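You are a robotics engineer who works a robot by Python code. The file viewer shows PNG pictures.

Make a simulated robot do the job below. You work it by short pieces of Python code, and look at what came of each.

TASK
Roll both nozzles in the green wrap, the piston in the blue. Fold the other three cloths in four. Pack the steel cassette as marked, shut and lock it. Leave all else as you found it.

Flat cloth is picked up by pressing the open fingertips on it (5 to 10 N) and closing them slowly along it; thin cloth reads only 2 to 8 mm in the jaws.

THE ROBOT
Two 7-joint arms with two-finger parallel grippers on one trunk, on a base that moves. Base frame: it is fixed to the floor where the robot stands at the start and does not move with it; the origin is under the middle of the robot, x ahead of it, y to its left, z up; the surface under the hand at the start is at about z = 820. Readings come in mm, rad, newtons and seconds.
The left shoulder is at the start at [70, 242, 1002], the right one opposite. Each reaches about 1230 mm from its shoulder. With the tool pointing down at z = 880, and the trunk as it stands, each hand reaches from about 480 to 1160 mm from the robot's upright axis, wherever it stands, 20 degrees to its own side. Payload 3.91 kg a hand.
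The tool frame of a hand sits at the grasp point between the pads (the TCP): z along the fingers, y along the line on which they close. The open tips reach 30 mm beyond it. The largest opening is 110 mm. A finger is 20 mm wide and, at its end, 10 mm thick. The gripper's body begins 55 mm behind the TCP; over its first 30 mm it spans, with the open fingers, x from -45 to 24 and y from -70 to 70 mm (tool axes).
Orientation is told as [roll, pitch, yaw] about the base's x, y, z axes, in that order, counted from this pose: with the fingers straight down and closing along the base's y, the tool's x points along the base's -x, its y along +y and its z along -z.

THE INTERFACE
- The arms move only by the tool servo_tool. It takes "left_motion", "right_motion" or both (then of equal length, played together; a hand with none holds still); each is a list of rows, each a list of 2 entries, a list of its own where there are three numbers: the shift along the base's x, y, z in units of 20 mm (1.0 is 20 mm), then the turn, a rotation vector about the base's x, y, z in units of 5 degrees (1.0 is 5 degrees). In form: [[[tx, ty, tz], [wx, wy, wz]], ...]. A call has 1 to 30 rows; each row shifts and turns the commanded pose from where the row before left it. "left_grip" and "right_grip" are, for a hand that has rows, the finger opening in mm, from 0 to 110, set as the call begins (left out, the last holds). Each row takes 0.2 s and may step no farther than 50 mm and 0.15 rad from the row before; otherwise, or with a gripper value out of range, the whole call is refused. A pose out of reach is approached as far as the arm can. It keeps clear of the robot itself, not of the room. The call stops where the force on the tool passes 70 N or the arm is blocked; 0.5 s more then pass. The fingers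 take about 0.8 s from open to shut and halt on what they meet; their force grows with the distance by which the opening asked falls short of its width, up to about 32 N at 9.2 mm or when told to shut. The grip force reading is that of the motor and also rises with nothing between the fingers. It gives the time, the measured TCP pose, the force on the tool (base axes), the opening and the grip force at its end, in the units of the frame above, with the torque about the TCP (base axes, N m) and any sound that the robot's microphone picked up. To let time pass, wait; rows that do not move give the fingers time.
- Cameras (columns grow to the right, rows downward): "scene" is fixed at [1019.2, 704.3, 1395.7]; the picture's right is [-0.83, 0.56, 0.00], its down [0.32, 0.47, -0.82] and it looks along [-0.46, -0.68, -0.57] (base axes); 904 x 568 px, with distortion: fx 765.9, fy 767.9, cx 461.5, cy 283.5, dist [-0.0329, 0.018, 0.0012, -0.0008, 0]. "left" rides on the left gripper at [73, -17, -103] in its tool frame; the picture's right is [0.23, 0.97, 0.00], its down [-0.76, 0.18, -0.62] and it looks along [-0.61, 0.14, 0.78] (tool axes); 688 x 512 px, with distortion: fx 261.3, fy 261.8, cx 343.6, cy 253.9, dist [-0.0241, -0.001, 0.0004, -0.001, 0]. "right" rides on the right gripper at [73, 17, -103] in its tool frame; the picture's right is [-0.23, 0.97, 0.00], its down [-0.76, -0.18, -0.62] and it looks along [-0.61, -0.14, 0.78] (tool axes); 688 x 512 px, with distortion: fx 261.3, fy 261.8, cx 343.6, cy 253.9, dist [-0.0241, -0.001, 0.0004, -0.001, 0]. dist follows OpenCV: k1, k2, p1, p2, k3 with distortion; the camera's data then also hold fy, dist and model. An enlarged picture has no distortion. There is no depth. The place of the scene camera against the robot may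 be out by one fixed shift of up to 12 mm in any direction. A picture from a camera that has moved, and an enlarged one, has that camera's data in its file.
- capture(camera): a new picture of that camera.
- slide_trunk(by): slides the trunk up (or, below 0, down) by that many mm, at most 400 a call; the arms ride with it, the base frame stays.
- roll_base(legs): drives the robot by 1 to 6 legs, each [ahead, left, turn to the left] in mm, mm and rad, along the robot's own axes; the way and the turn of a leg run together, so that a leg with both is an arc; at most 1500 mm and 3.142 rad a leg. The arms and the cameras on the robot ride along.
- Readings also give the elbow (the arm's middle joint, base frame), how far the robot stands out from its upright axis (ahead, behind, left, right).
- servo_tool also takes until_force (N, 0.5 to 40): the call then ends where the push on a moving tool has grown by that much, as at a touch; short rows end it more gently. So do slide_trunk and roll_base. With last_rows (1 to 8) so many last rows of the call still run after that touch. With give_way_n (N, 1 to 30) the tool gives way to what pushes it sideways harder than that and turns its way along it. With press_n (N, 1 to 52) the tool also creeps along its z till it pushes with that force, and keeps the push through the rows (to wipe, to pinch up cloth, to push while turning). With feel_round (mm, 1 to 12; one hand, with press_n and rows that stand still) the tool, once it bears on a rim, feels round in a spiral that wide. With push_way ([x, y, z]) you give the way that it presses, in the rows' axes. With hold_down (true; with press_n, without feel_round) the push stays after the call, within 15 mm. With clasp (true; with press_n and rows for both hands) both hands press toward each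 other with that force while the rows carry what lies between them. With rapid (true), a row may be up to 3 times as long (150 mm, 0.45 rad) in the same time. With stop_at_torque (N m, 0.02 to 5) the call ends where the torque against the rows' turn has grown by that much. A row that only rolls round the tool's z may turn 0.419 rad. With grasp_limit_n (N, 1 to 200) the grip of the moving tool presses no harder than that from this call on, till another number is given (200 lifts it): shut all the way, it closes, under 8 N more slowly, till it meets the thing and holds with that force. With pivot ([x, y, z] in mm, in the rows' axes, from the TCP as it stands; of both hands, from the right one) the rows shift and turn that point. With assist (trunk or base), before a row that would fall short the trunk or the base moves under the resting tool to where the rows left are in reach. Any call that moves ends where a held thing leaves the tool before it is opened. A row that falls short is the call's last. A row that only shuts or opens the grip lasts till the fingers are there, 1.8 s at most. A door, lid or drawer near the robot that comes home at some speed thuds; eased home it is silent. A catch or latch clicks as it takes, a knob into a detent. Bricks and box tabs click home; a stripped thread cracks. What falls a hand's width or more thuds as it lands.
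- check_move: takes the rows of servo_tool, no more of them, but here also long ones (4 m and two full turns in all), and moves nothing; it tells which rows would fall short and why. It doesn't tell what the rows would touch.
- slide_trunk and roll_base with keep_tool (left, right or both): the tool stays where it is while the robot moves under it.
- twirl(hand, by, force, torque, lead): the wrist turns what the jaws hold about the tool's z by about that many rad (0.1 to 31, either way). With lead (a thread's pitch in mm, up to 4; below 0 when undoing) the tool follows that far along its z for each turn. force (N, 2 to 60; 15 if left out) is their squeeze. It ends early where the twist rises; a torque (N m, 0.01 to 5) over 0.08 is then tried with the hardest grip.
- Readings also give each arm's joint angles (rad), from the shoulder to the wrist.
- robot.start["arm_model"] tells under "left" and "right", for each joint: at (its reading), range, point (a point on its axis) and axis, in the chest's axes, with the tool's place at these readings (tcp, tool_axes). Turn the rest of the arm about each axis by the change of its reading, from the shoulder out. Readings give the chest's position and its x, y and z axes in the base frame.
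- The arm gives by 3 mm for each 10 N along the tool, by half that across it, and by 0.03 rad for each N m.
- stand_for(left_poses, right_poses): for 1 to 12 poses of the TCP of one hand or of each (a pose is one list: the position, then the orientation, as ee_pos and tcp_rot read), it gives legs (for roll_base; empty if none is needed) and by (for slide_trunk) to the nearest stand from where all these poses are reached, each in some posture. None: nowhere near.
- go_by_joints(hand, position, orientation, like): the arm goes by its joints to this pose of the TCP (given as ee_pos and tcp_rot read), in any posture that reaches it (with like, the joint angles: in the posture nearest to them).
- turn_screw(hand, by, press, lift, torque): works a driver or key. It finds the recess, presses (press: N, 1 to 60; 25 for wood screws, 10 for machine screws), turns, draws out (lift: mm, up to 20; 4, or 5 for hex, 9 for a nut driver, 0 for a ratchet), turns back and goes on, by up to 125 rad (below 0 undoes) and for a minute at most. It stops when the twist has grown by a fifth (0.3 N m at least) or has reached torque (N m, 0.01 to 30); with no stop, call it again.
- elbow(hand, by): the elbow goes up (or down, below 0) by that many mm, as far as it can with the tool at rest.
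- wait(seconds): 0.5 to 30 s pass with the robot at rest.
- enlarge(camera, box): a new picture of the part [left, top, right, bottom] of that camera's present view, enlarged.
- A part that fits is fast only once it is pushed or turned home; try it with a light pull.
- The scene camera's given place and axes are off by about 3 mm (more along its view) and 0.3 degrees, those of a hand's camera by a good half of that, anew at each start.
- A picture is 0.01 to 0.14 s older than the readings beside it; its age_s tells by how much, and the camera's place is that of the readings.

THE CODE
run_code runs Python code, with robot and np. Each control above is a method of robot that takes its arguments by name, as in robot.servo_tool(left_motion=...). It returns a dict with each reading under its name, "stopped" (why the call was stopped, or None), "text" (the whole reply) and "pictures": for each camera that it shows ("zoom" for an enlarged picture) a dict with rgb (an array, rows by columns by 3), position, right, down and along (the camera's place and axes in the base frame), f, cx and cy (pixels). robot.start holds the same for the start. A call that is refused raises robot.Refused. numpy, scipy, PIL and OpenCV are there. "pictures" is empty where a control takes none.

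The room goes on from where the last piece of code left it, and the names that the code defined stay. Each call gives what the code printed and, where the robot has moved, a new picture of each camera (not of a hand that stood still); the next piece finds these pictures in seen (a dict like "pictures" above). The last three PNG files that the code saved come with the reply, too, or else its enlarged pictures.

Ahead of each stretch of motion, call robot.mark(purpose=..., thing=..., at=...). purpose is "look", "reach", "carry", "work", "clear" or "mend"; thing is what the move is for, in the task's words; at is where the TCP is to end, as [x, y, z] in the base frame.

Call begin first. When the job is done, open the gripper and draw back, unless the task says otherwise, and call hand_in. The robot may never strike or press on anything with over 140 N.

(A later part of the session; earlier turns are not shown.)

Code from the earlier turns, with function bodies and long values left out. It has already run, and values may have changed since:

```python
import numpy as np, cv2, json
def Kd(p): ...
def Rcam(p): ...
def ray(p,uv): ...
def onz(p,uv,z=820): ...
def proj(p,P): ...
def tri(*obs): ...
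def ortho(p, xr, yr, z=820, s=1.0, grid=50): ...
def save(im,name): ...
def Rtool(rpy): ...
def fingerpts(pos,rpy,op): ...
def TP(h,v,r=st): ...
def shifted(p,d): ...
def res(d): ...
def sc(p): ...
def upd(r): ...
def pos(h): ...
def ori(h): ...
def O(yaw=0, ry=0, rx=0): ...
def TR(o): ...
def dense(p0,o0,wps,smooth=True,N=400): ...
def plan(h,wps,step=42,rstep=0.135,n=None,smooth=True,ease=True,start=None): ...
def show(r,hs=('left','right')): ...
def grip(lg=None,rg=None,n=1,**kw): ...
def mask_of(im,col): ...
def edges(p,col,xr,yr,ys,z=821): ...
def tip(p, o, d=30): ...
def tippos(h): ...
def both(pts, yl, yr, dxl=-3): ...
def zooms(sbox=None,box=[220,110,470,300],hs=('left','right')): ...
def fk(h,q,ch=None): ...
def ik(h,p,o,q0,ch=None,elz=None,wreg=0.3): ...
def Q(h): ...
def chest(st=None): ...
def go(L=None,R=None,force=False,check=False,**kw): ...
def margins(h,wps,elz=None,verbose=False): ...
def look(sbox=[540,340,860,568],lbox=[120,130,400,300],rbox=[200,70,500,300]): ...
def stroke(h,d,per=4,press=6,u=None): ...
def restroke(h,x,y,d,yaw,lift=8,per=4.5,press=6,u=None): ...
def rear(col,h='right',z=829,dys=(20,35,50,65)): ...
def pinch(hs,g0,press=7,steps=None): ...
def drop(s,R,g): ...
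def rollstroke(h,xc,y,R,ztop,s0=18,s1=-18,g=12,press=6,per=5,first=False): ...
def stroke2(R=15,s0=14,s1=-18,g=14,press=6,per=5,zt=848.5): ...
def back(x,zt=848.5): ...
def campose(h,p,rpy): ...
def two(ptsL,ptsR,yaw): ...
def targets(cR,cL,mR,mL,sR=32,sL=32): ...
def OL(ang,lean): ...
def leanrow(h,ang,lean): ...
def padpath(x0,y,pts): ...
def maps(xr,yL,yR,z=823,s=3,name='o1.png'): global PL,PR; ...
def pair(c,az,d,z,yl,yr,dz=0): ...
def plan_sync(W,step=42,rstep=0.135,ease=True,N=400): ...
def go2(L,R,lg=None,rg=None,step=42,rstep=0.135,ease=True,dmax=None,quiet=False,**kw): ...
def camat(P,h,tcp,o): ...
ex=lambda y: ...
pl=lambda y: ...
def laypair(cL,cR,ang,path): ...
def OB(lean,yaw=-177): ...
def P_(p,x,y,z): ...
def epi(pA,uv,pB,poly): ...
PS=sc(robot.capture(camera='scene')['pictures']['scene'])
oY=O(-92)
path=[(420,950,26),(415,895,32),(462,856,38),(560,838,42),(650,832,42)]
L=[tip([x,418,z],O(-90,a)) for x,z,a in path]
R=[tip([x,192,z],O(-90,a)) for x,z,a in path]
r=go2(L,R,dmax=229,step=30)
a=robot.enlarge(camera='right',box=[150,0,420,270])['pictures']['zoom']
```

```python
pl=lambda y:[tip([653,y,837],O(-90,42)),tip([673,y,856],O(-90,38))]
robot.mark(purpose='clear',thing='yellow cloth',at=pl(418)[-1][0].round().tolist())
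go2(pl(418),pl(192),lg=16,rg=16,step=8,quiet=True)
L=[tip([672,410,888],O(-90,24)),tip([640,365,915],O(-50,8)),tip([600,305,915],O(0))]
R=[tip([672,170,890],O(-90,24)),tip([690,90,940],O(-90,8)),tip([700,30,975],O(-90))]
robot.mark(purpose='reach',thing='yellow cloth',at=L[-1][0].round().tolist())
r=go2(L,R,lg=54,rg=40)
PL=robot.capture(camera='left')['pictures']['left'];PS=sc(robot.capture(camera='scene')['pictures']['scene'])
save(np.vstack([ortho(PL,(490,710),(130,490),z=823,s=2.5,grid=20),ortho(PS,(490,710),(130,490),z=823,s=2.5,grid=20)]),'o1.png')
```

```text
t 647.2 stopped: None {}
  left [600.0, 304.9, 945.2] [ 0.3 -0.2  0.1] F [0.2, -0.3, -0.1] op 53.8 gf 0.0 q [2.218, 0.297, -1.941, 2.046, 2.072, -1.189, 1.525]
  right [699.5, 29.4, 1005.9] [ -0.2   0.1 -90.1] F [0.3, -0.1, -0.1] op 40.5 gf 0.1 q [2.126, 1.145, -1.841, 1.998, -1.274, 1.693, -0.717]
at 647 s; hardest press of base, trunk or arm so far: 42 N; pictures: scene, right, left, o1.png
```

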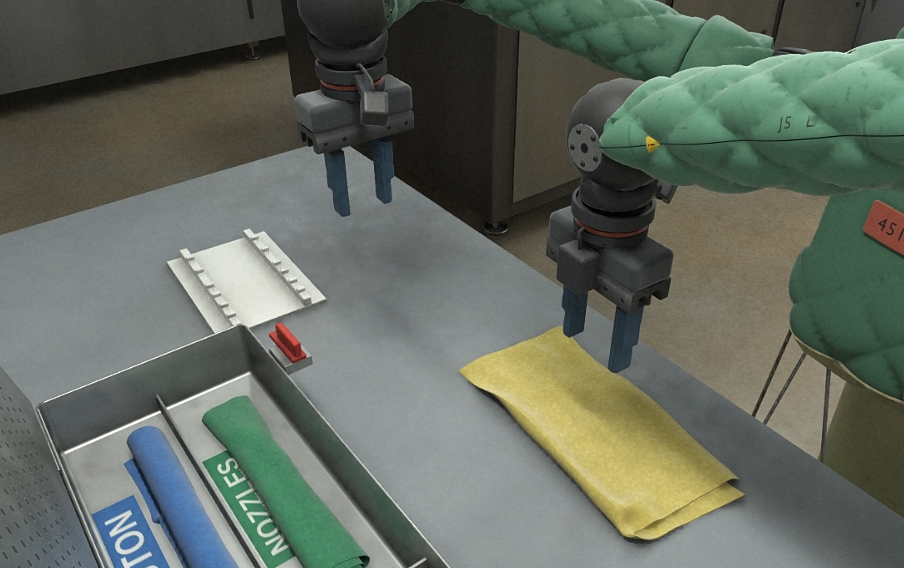

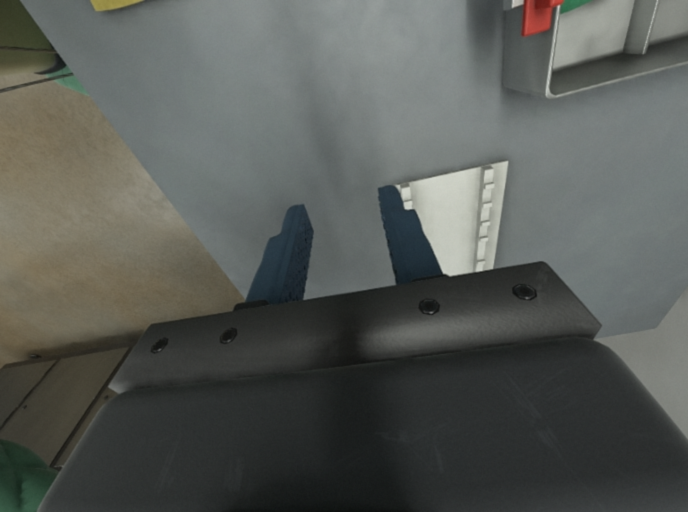

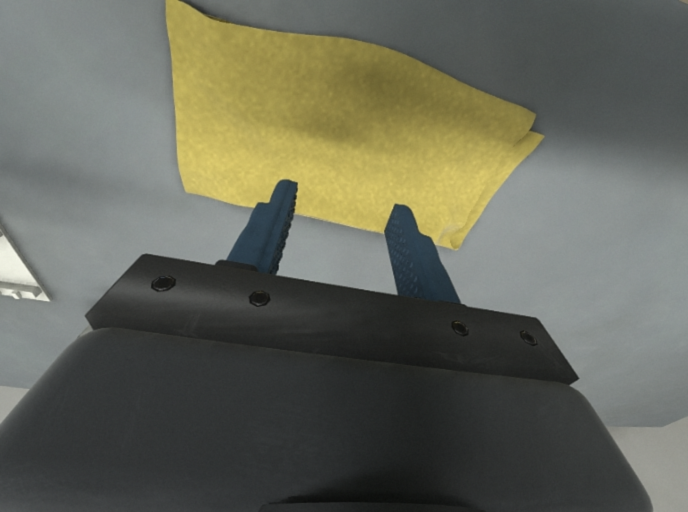

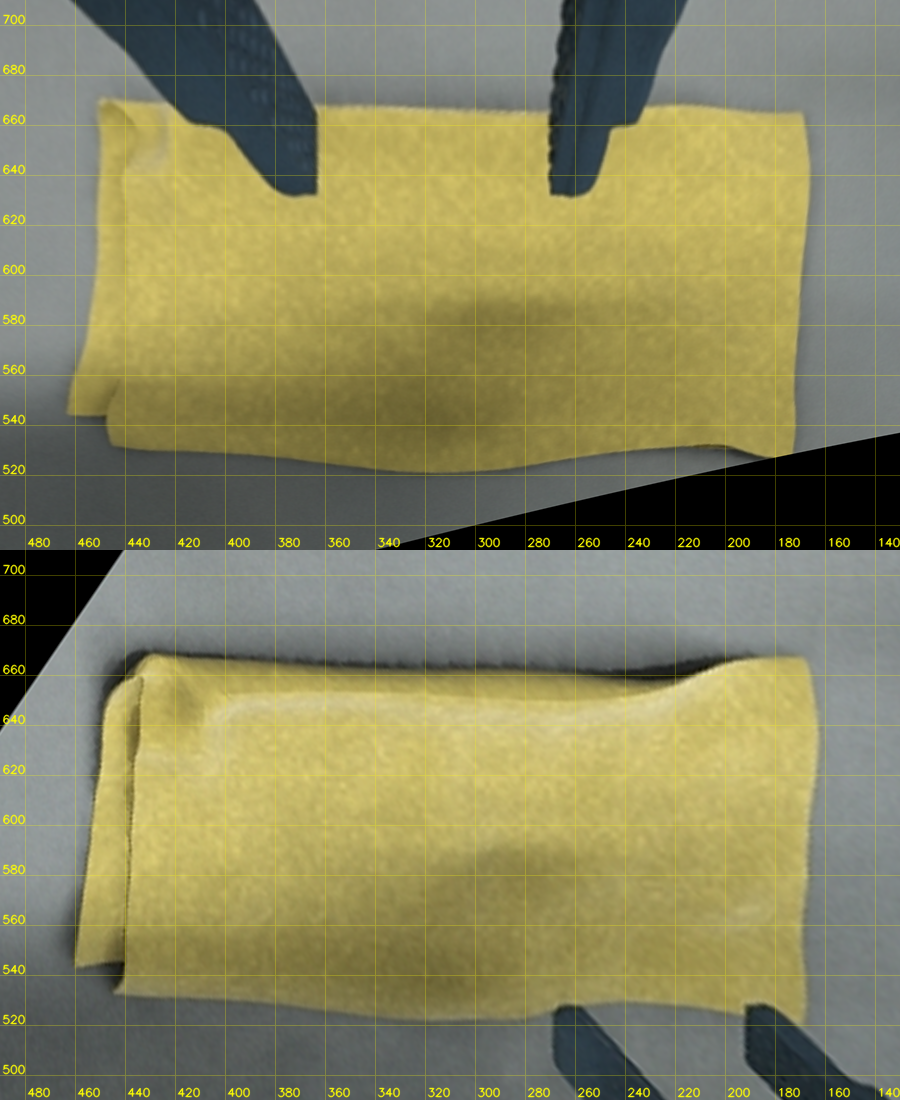

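```python
oY=O(-1)
go(L=[([601,310,855.5],oY)],lg=54,quiet=True)
robot.mark(purpose='work',thing='yellow cloth',at=[601,310,853])
r=pinch(('left',),54,press=9.5,steps=[45,36,27,18,11])
a=robot.enlarge(camera='scene',box=[440,300,780,560])['pictures']['zoom'];save(a['rgb'],'o1.png')
a=robot.enlarge(camera='left',box=[100,0,600,330])['pictures']['zoom'];save(a['rgb'],'o2.png')
```

```text
t 649.5 stopped: None {}
  left [601.1, 310.1, 852.4] [ 0.  -0.2 -1.2] F [1.3, 0.6, 11.4] op 53.8 gf 0.3 q [2.129, 0.267, -2.033, 2.082, 1.932, -1.075, 1.567]
t 653.7 stopped: None {}
  left [601.1, 310.4, 852.5] [ 0.  -0.2 -1.1] F [1.1, -0.2, 9.1] op 9.2 gf 31.8 q [2.128, 0.267, -2.033, 2.082, 1.93, -1.079, 1.567]
at 654 s; hardest press of base, trunk or arm so far: 42 N; pictures: scene, left, o1.png, o2.png
```

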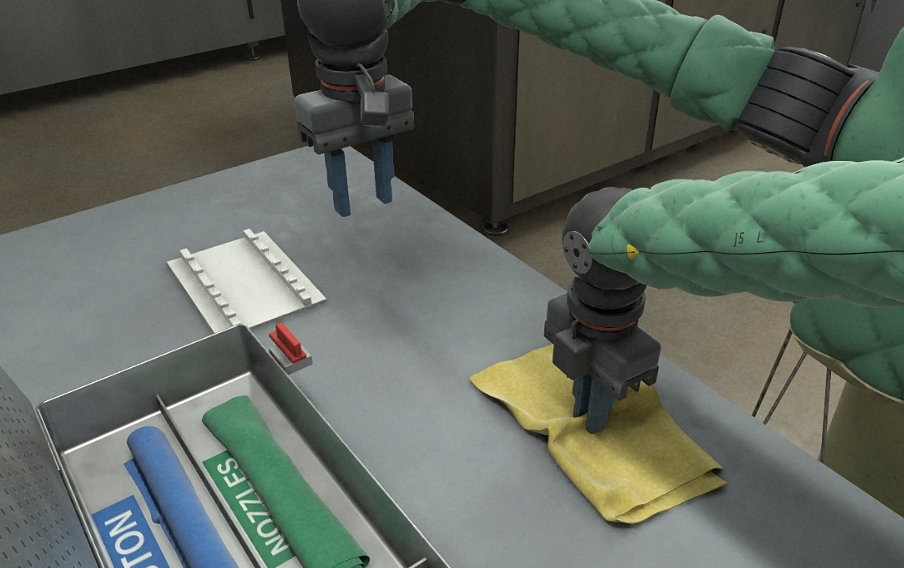

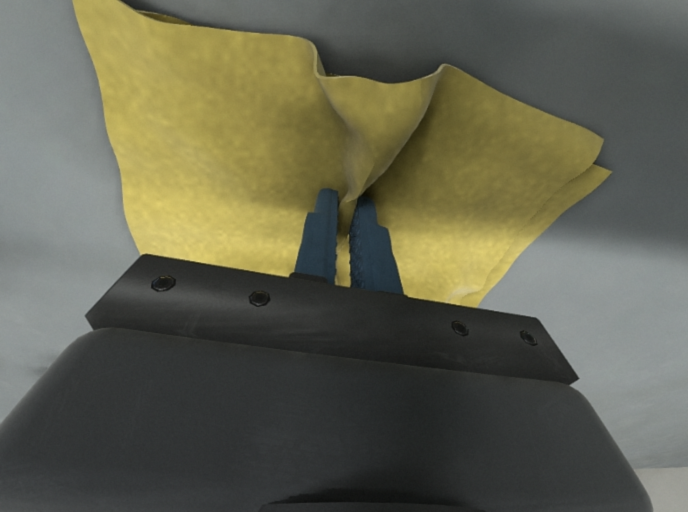

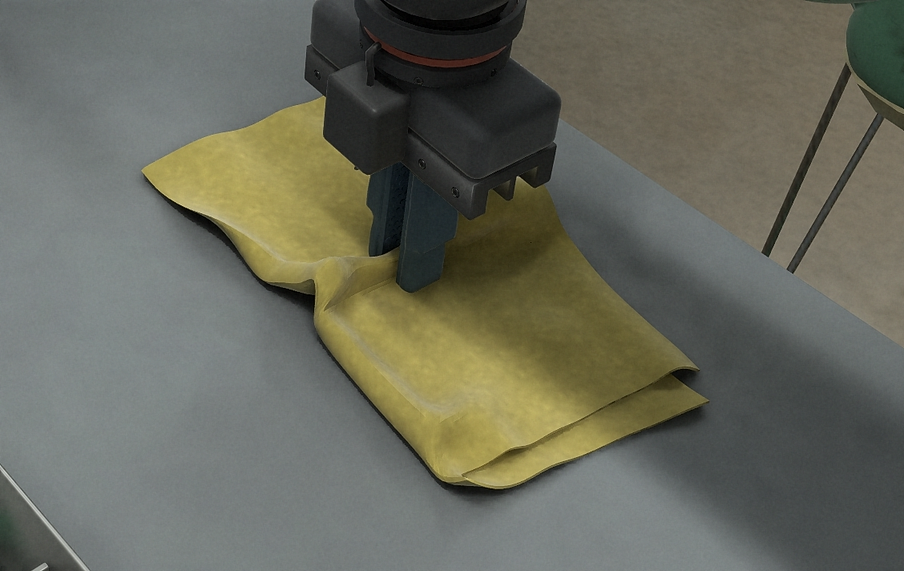

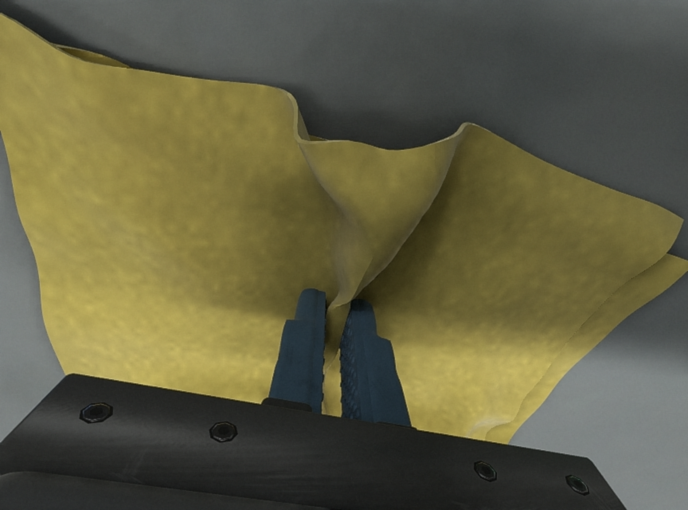

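```python
W=[tip([601,310,900],oY),tip([612,345,980],oY),tip([680,590,992],O(1)),tip([810,695,992],O(2)),tip([923,695,988],O(3))]
robot.mark(purpose='carry',thing='yellow cloth',at=W[-1][0].round().tolist())
r=go(L=W,step=34)
a=robot.enlarge(camera='left',box=[230,30,470,260])['pictures']['zoom'];save(a['rgb'],'o2.png')
a=robot.enlarge(camera='left',box=[0,0,240,240])['pictures']['zoom'];save(a['rgb'],'o3.png')
PL=robot.capture(camera='left')['pictures']['left']
save(ortho(PL,(810,1050),(360,620),z=835,s=3,grid=20),'o1.png')
```

```text
t 658.5 stopped: None {}
  left [923.1, 694.7, 1014.2] [0.  0.1 3. ] F [0.3, -0.2, -0.4] op 8.3 gf 30.5 q [2.122, 0.675, -2.056, 1.428, 2.002, -1.515, 0.679]
at 659 s; hardest press of base, trunk or arm so far: 42 N; pictures: scene, left, o2.png, o3.png, o1.png
```

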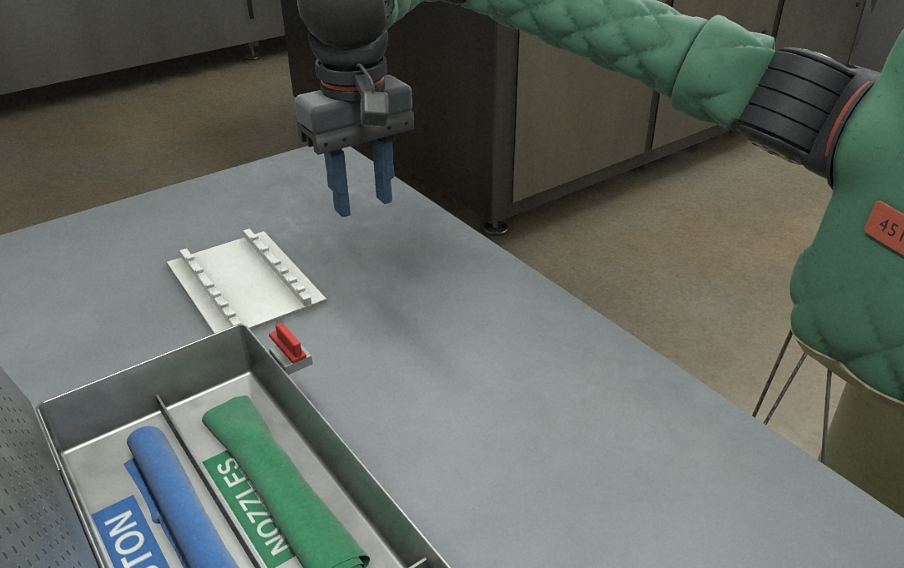

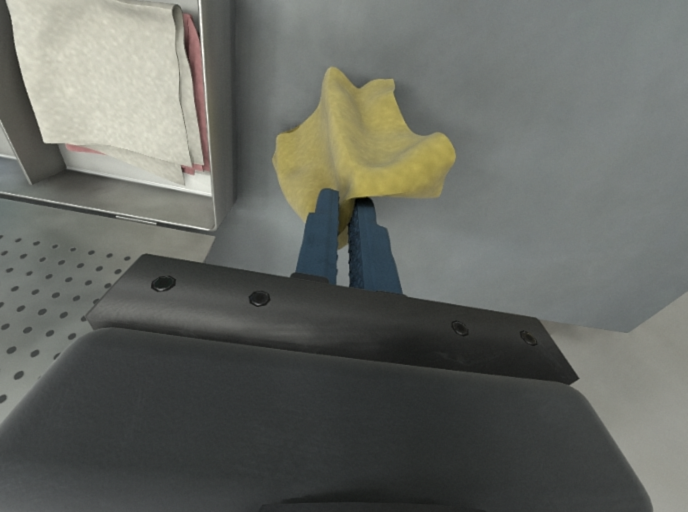

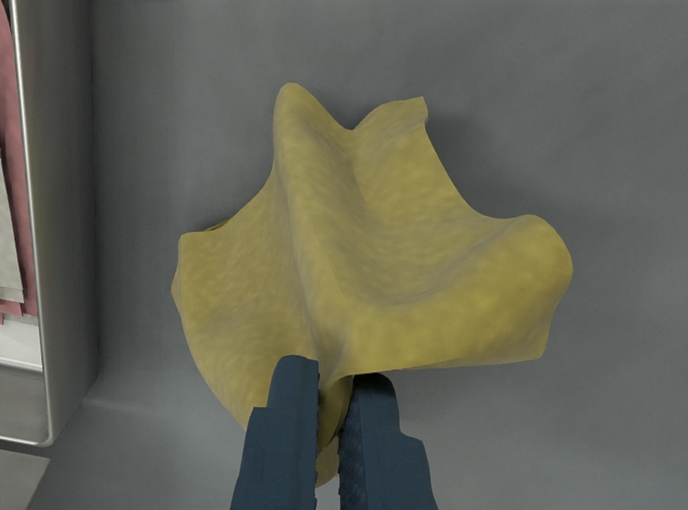

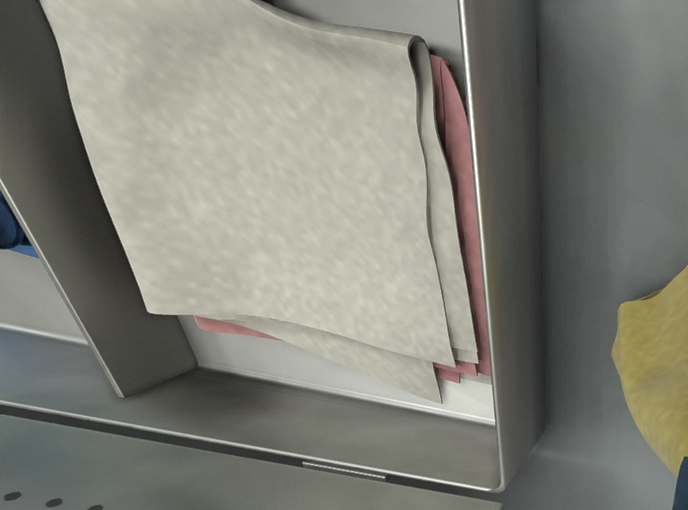

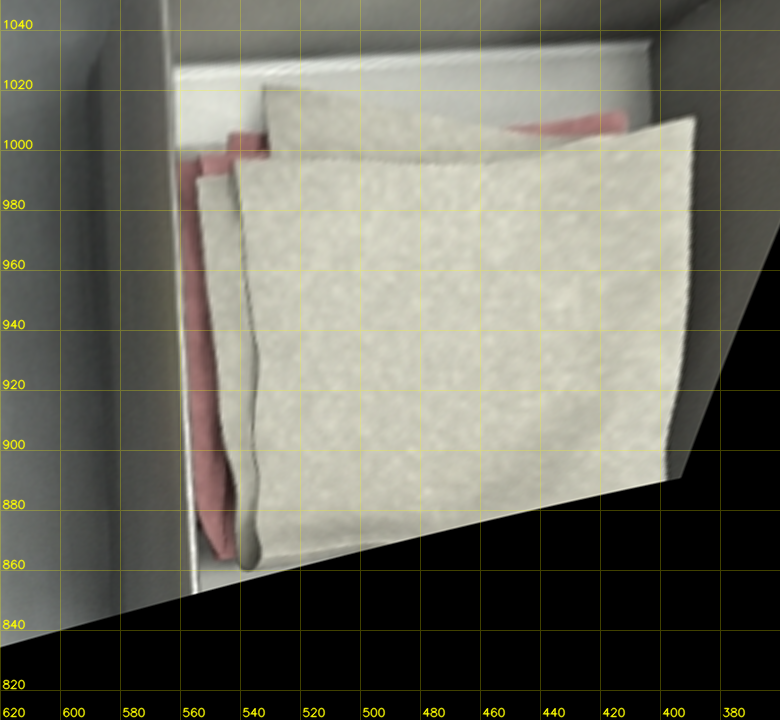

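```python
pathB=[tip([928,640,984],OB(3,28)),tip([930,585,972],OB(7,30)),tip([932,530,940],OB(12,24)),tip([935,475,895],OB(17,14)),tip([937,430,861],OB(22,6))]
go(L=pathB,check=True)
robot.mark(purpose='carry',thing='yellow cloth',at=pathB[-1][0].round().tolist())
r=go(L=pathB,step=24)
a=robot.enlarge(camera='left',box=[200,20,600,320])['pictures']['zoom'];save(a['rgb'],'o3.png')
```

```text
CHECK every row is in reach {'left': ((0.22, 6), 0.0, 1123)}
t 664.1 stopped: None {}
  left [937.7, 419.2, 888.8] [22.1 -1.2  5.8] F [-0.1, 0.6, -0.3] op 2.4 gf 11.3 q [1.997, 0.159, -2.15, 1.278, 1.92, -1.567, 1.033]
at 664 s; hardest press of base, trunk or arm so far: 42 N; pictures: scene, left, o3.png
```

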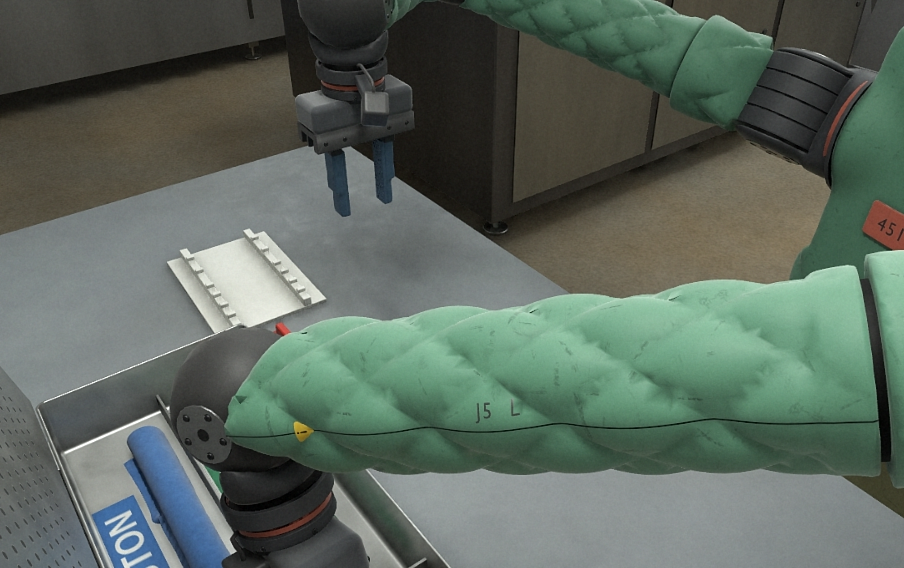

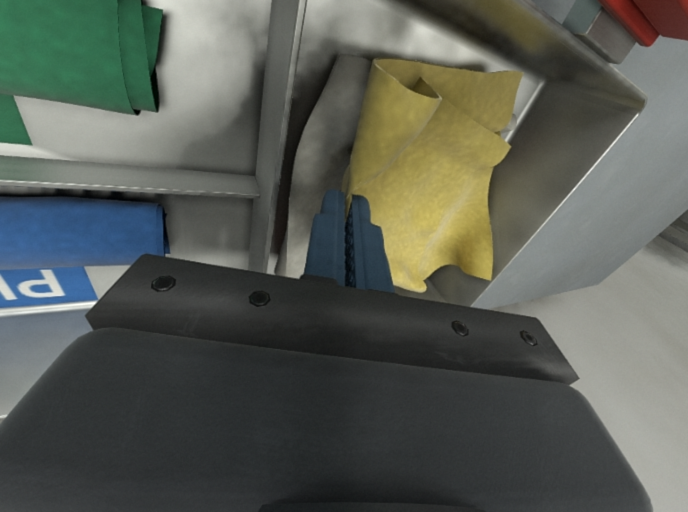

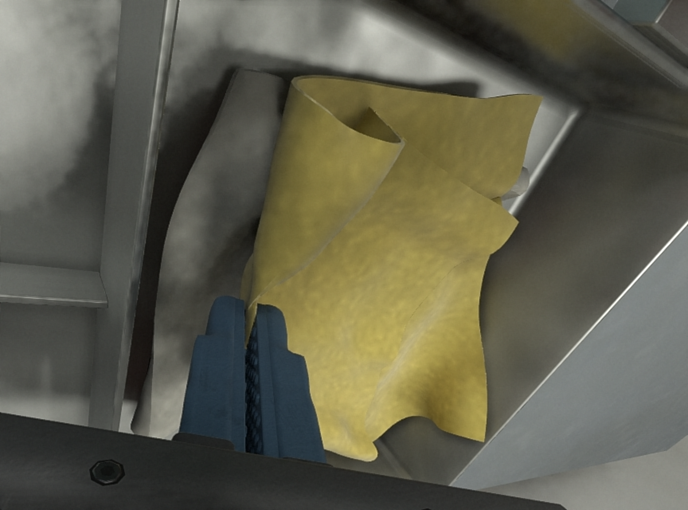

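```python
go(L=[tip([938,419,860],OB(20,0))],step=6,quiet=True)
robot.mark(purpose='clear',thing='yellow cloth',at=[915,480,985])
go(L=[tip([938,418,866],OB(20,0)),tip([938,410,890],OB(17,0))],lg=18,step=9,quiet=True)
r=go(L=[tip([932,415,922],OB(10,3)),tip([915,480,955],OB(0,3))],lg=60)
PL=robot.capture(camera='left')['pictures']['left']
save(ortho(PL,(810,1050),(360,620),z=850,s=3,grid=20),'o1.png')
a=robot.enlarge(camera='left',box=[200,20,520,260])['pictures']['zoom'];save(a['rgb'],'o2.png')
```

```text
t 668.1 stopped: None {}
  left [914.7, 478.6, 984.9] [-0.1 -0.1  3.1] F [0.5, 0.1, -0.3] op 59.5 gf 0.1 q [2.054, 0.426, -1.983, 1.431, 2.028, -1.44, 0.93]
at 668 s; hardest press of base, trunk or arm so far: 42 N; pictures: scene, left, o1.png, o2.png
```

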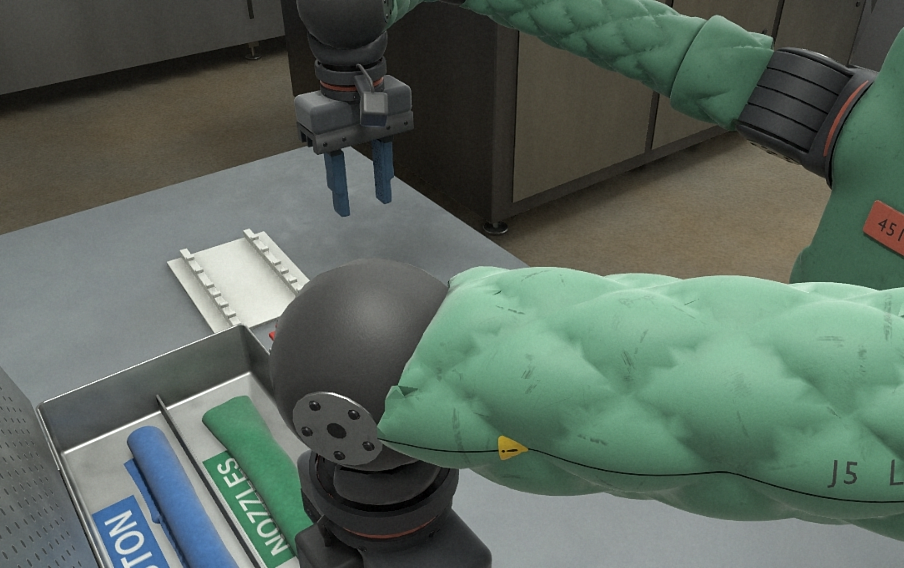

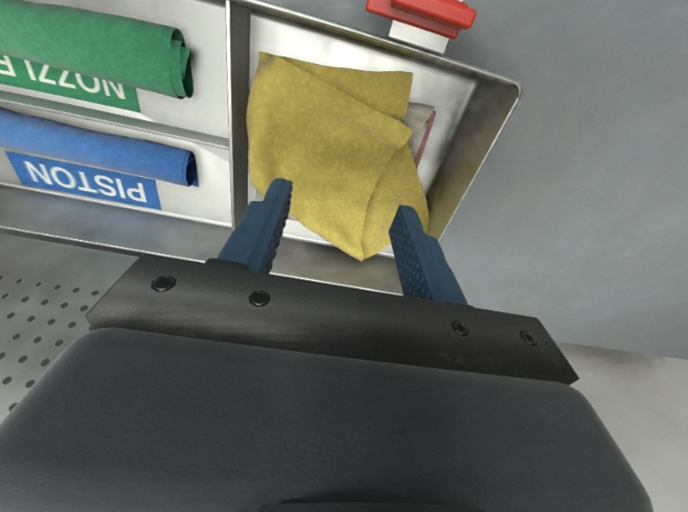

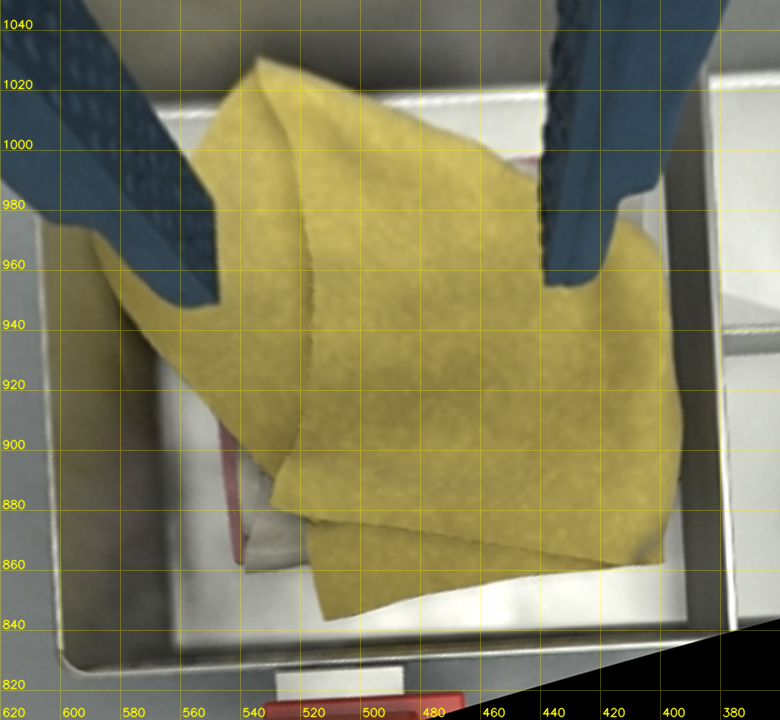

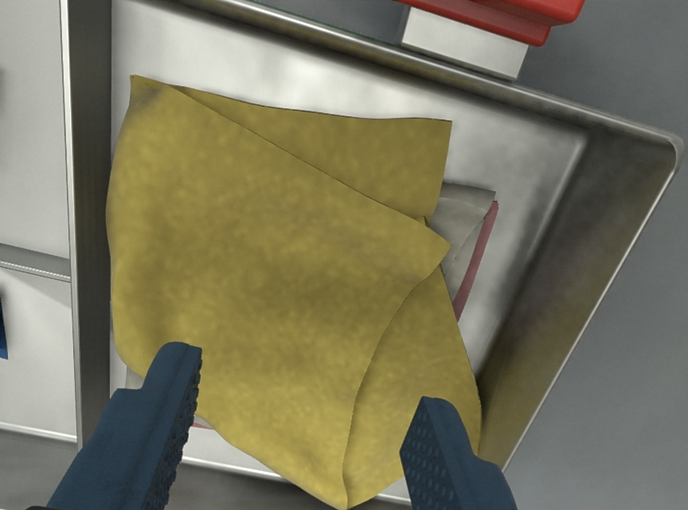

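```python
PA=PL
oT=O(-112,-14)
robot.mark(purpose='mend',thing='yellow cloth',at=[990,490,945])
r=go(L=[tip([992,490,918],oT)],lg=36)
PL=robot.capture(camera='left')['pictures']['left']
save(ortho(PL,(840,1080),(360,620),z=860,s=3,grid=20),'o1.png')
ZB=robot.enlarge(camera='left',box=[120,20,480,290])['pictures']['zoom'];save(ZB['rgb'],'o2.png')
```

```text
t 671.7 stopped: None {}
  left [985.6, 491.2, 947.4] [  12.8    5.3 -111.7] F [0.0, 0.1, 0.1] op 35.6 gf 0.0 q [1.918, 0.445, -1.868, 1.382, 1.709, -1.337, -1.061]
at 672 s; hardest press of base, trunk or arm so far: 42 N; pictures: scene, left, o1.png, o2.png
```

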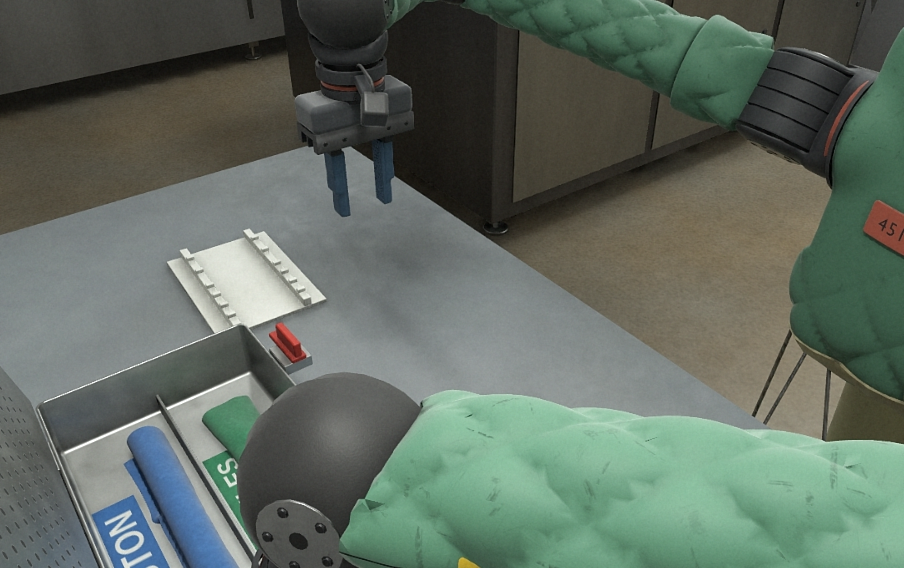

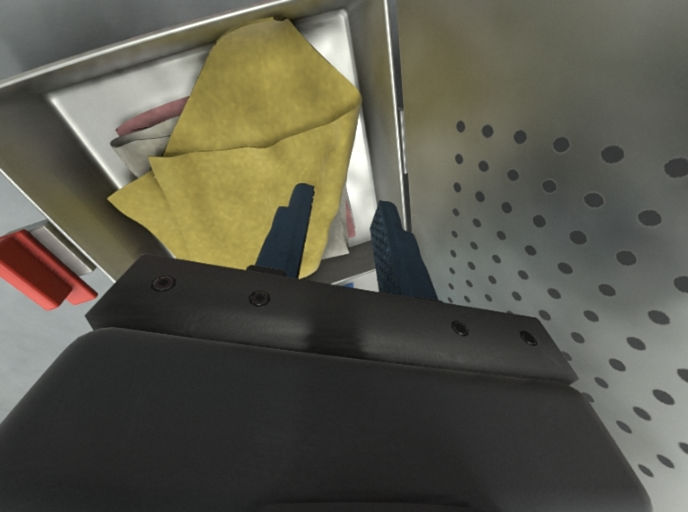

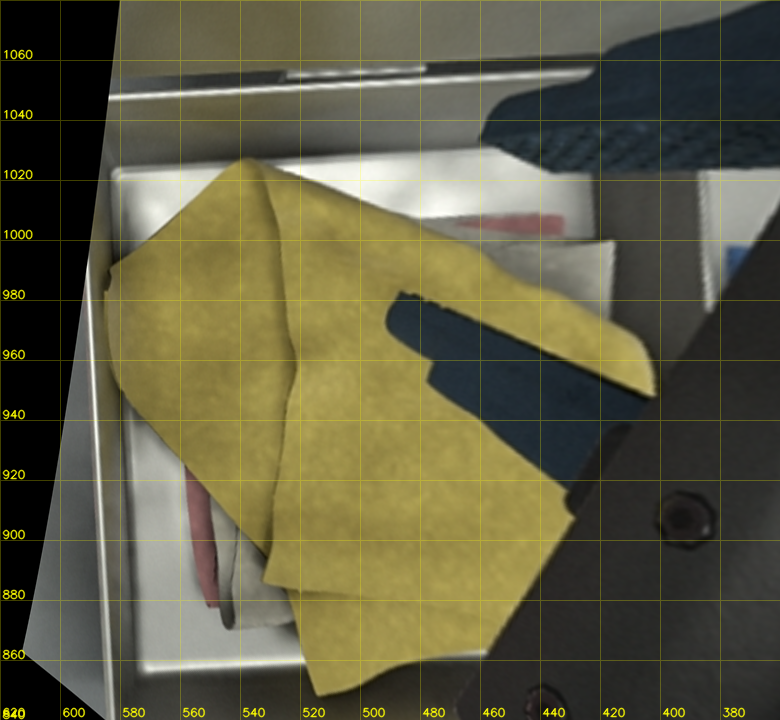

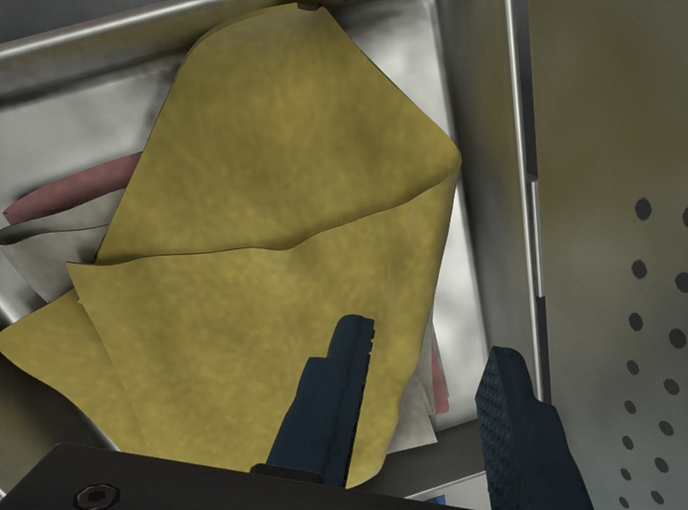

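```python
S=robot.capture(camera='scene')['pictures']['scene']
Lp=robot.capture(camera='left')['pictures']['left']
from PIL import Image
Image.fromarray(S['rgb']).save('s.png');Image.fromarray(Lp['rgb']).resize((1376,1024),Image.LANCZOS).save('l.png')
print(tippos('left') if True else '')
```

```text
[992.75835478 491.24088095 918.26657786]
at 672 s; hardest press of base, trunk or arm so far: 42 N; pictures: s.png, l.png
```

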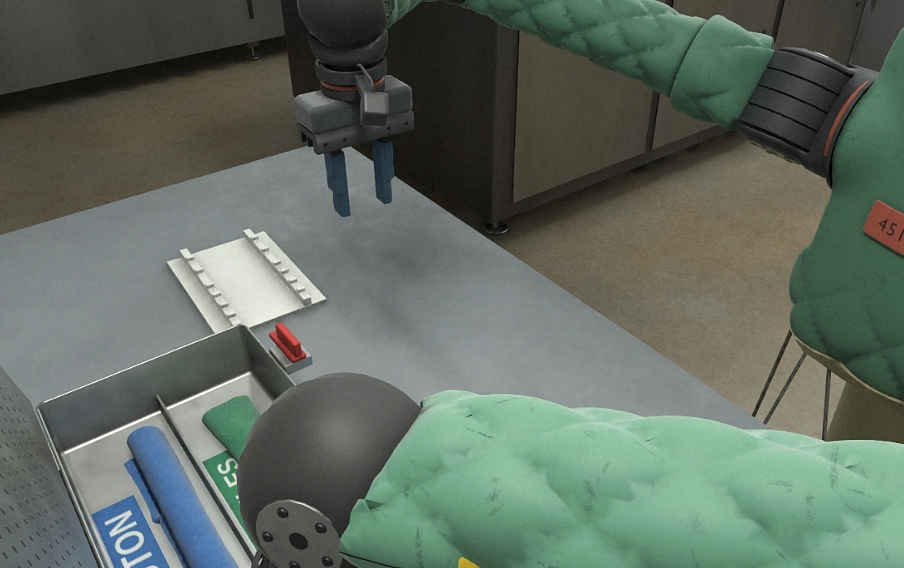

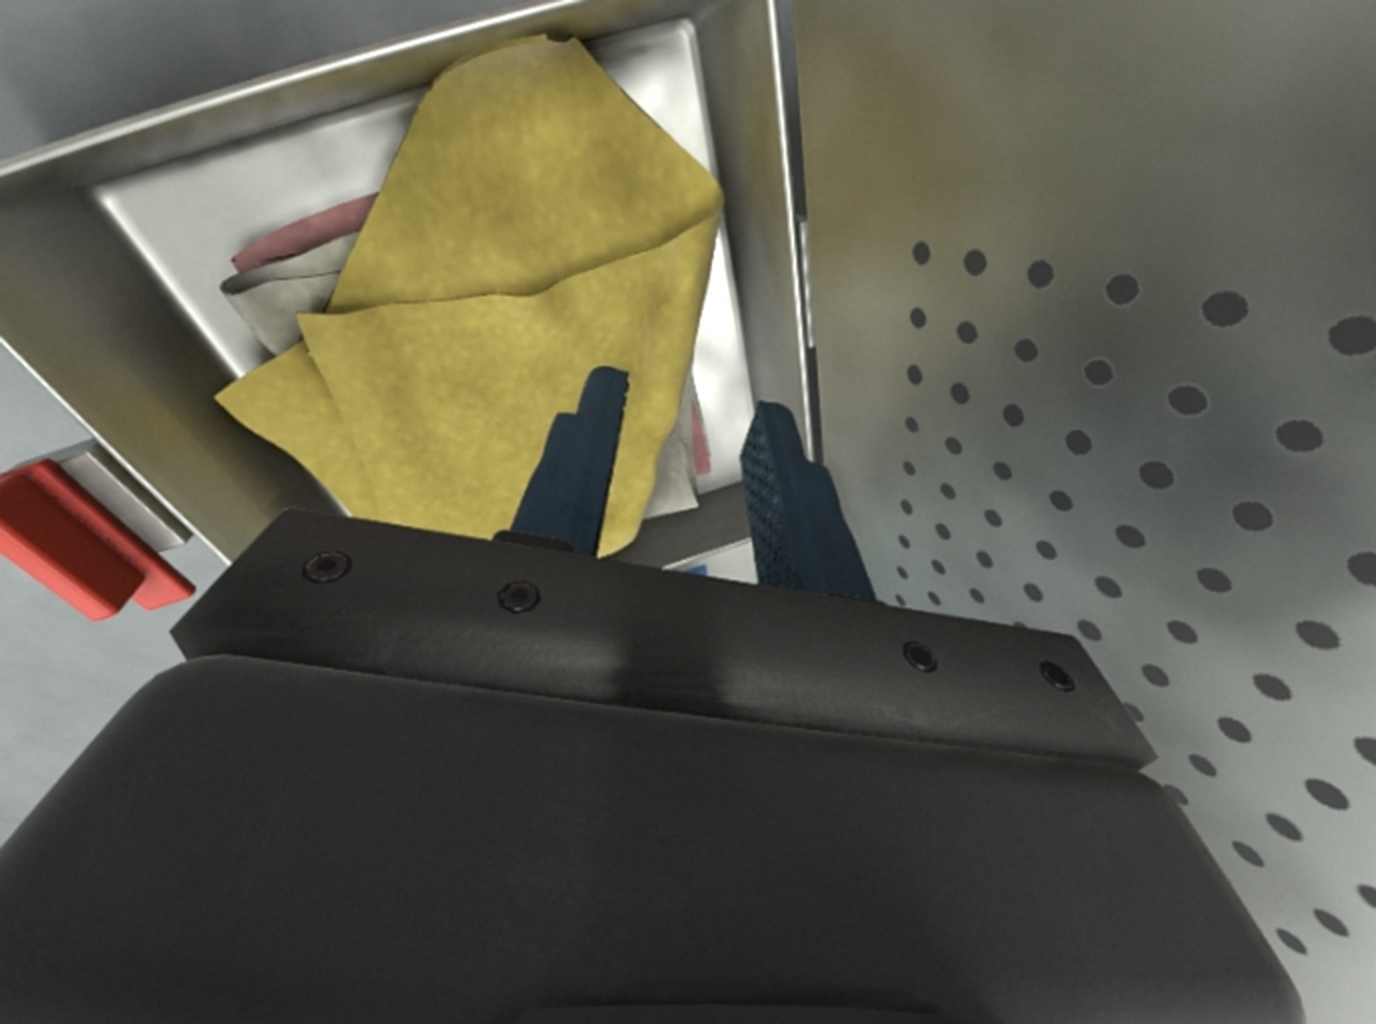

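```python
PL=Lp
print(PA['position'],PL['position'])
save(np.hstack([ortho(PA,(820,1060),(370,600),z=855,s=3.5,grid=20),ortho(PL,(820,1060),(370,600),z=855,s=3.5,grid=20)]),'o1.png')
Image.fromarray(PA['rgb']).resize((1376,1024),Image.LANCZOS).save('a.png')
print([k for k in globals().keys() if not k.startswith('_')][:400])
```

```text
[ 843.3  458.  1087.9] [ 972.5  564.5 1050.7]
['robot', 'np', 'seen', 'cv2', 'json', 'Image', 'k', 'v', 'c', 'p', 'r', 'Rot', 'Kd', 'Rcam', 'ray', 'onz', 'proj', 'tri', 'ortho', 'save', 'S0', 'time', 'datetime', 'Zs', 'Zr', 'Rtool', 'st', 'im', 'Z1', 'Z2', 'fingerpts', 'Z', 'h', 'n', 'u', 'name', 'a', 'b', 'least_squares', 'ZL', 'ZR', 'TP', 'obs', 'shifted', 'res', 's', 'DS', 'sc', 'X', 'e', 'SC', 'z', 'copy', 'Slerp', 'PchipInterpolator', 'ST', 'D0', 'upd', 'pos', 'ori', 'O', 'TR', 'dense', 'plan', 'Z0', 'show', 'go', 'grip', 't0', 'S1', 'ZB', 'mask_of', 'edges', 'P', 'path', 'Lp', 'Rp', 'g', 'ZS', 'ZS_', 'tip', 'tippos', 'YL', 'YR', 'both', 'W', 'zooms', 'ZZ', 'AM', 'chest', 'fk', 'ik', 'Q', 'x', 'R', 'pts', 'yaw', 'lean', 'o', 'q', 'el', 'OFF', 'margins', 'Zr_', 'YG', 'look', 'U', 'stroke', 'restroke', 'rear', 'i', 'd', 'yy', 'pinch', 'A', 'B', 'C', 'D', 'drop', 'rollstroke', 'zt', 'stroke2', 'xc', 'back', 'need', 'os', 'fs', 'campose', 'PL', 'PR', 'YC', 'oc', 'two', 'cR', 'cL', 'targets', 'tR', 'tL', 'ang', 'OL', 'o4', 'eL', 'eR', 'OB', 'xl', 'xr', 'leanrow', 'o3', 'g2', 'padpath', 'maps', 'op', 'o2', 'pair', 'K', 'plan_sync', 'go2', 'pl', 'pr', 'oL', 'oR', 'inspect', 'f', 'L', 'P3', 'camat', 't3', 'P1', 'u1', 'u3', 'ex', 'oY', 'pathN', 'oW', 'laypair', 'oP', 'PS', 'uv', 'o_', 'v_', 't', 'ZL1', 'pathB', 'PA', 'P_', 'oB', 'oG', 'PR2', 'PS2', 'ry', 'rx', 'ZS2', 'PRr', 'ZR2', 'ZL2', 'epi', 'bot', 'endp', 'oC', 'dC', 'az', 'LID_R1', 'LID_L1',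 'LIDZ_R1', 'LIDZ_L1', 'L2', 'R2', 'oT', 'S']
at 672 s; hardest press of base, trunk or arm so far: 42 N; pictures: o1.png, a.png
```

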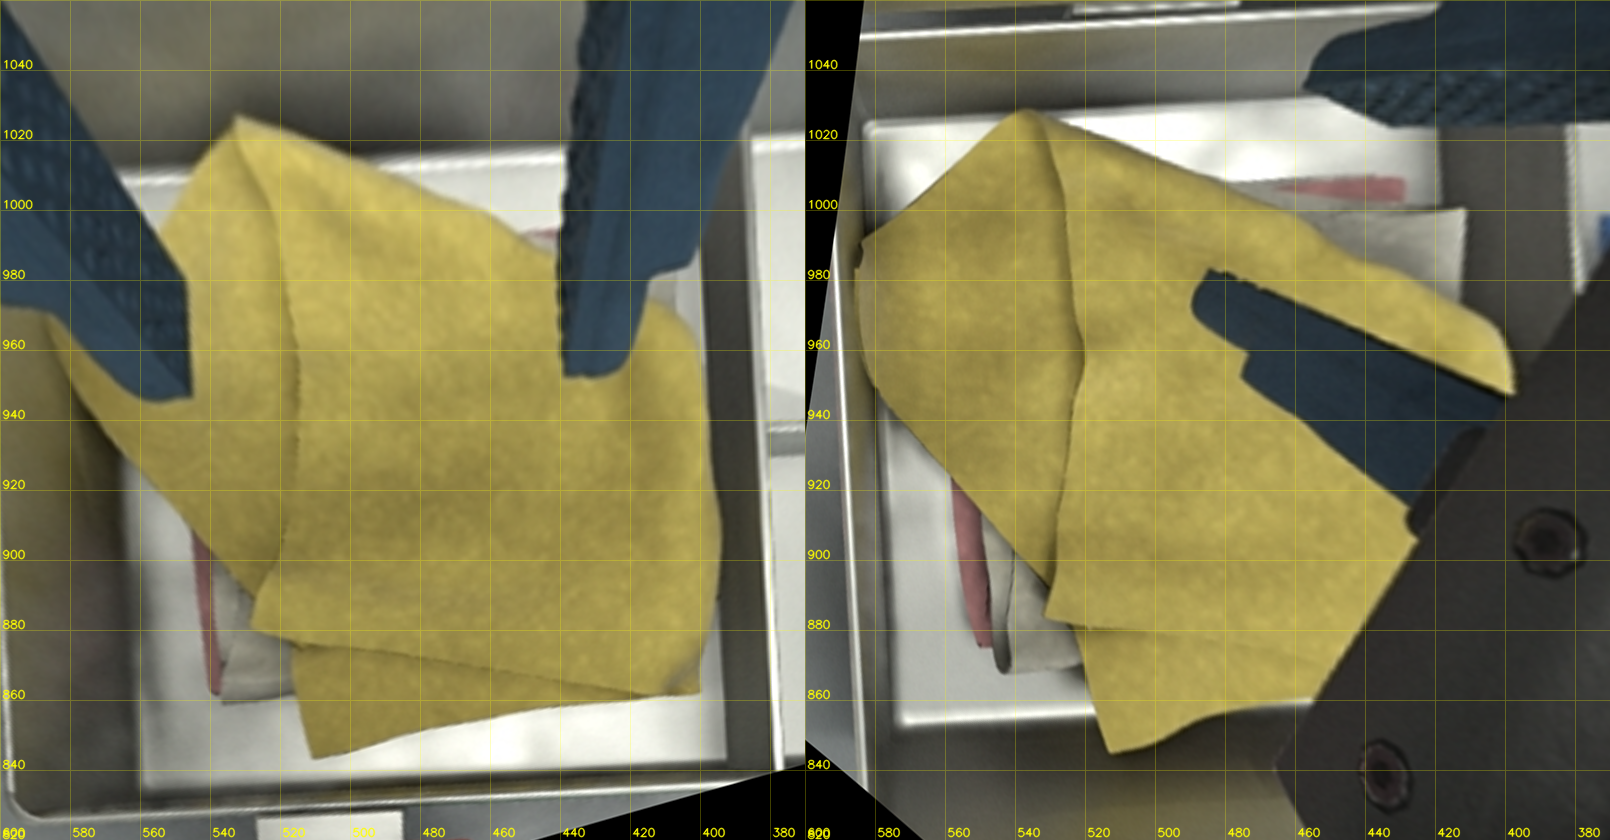

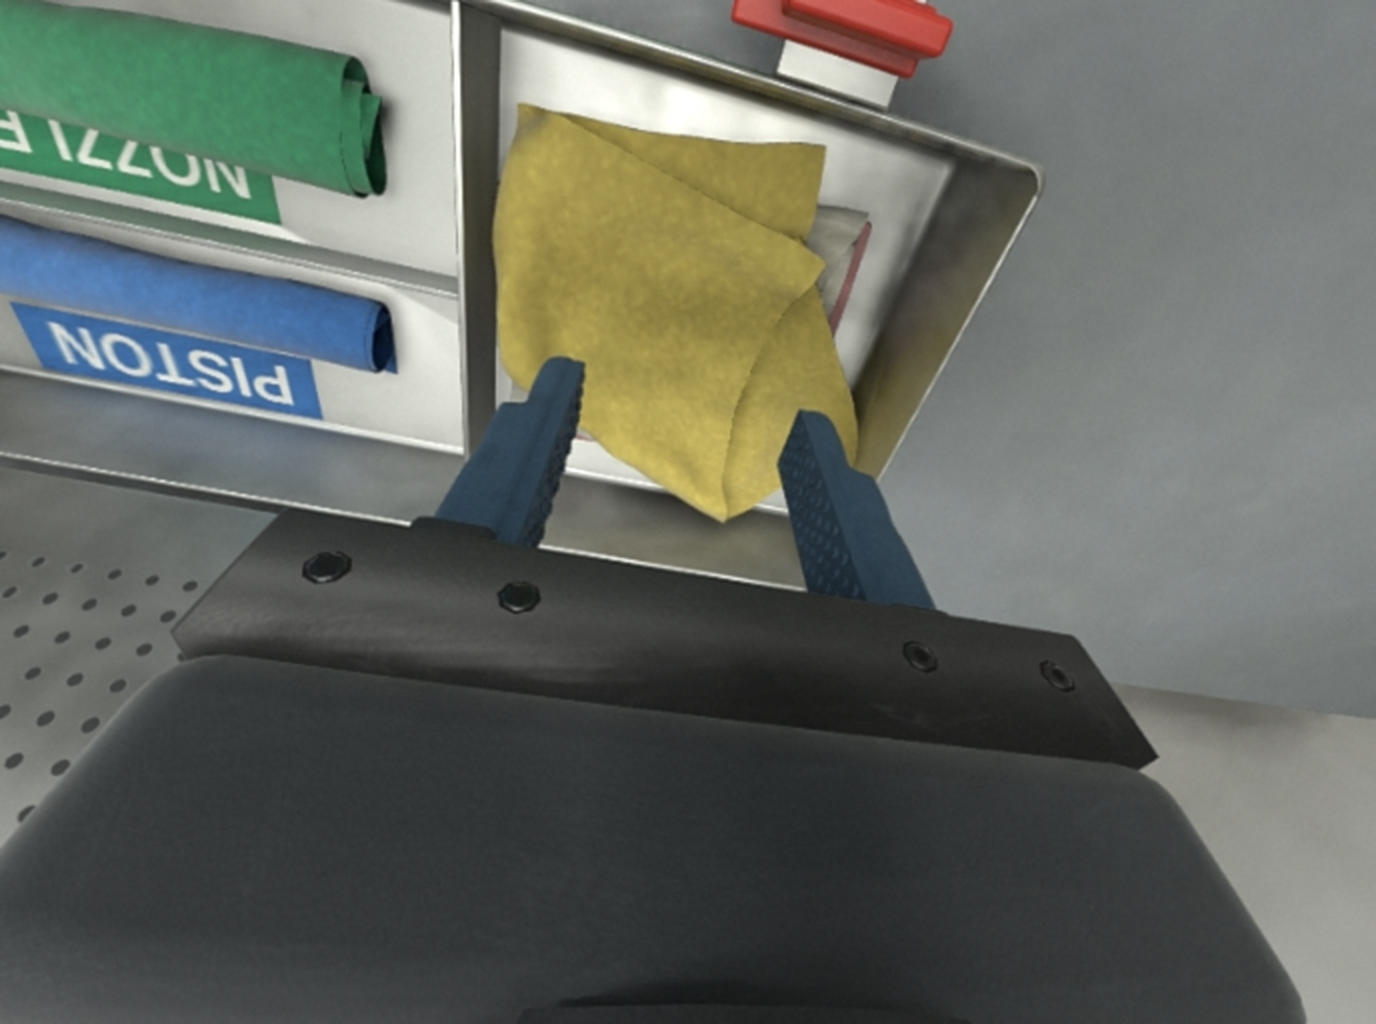

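```python
S00=robot.start['pictures']['scene']
save(ortho(sc(S00),(430,1130),(-700,800),z=822,s=1.05,grid=50),'o1.png')
Zc=robot.enlarge(camera='left',box=[170,0,390,164])['pictures']['zoom']
save(Zc['rgb'],'z.png')
```

```text
at 672 s; hardest press of base, trunk or arm so far: 42 N; pictures: o1.png, z.png
```

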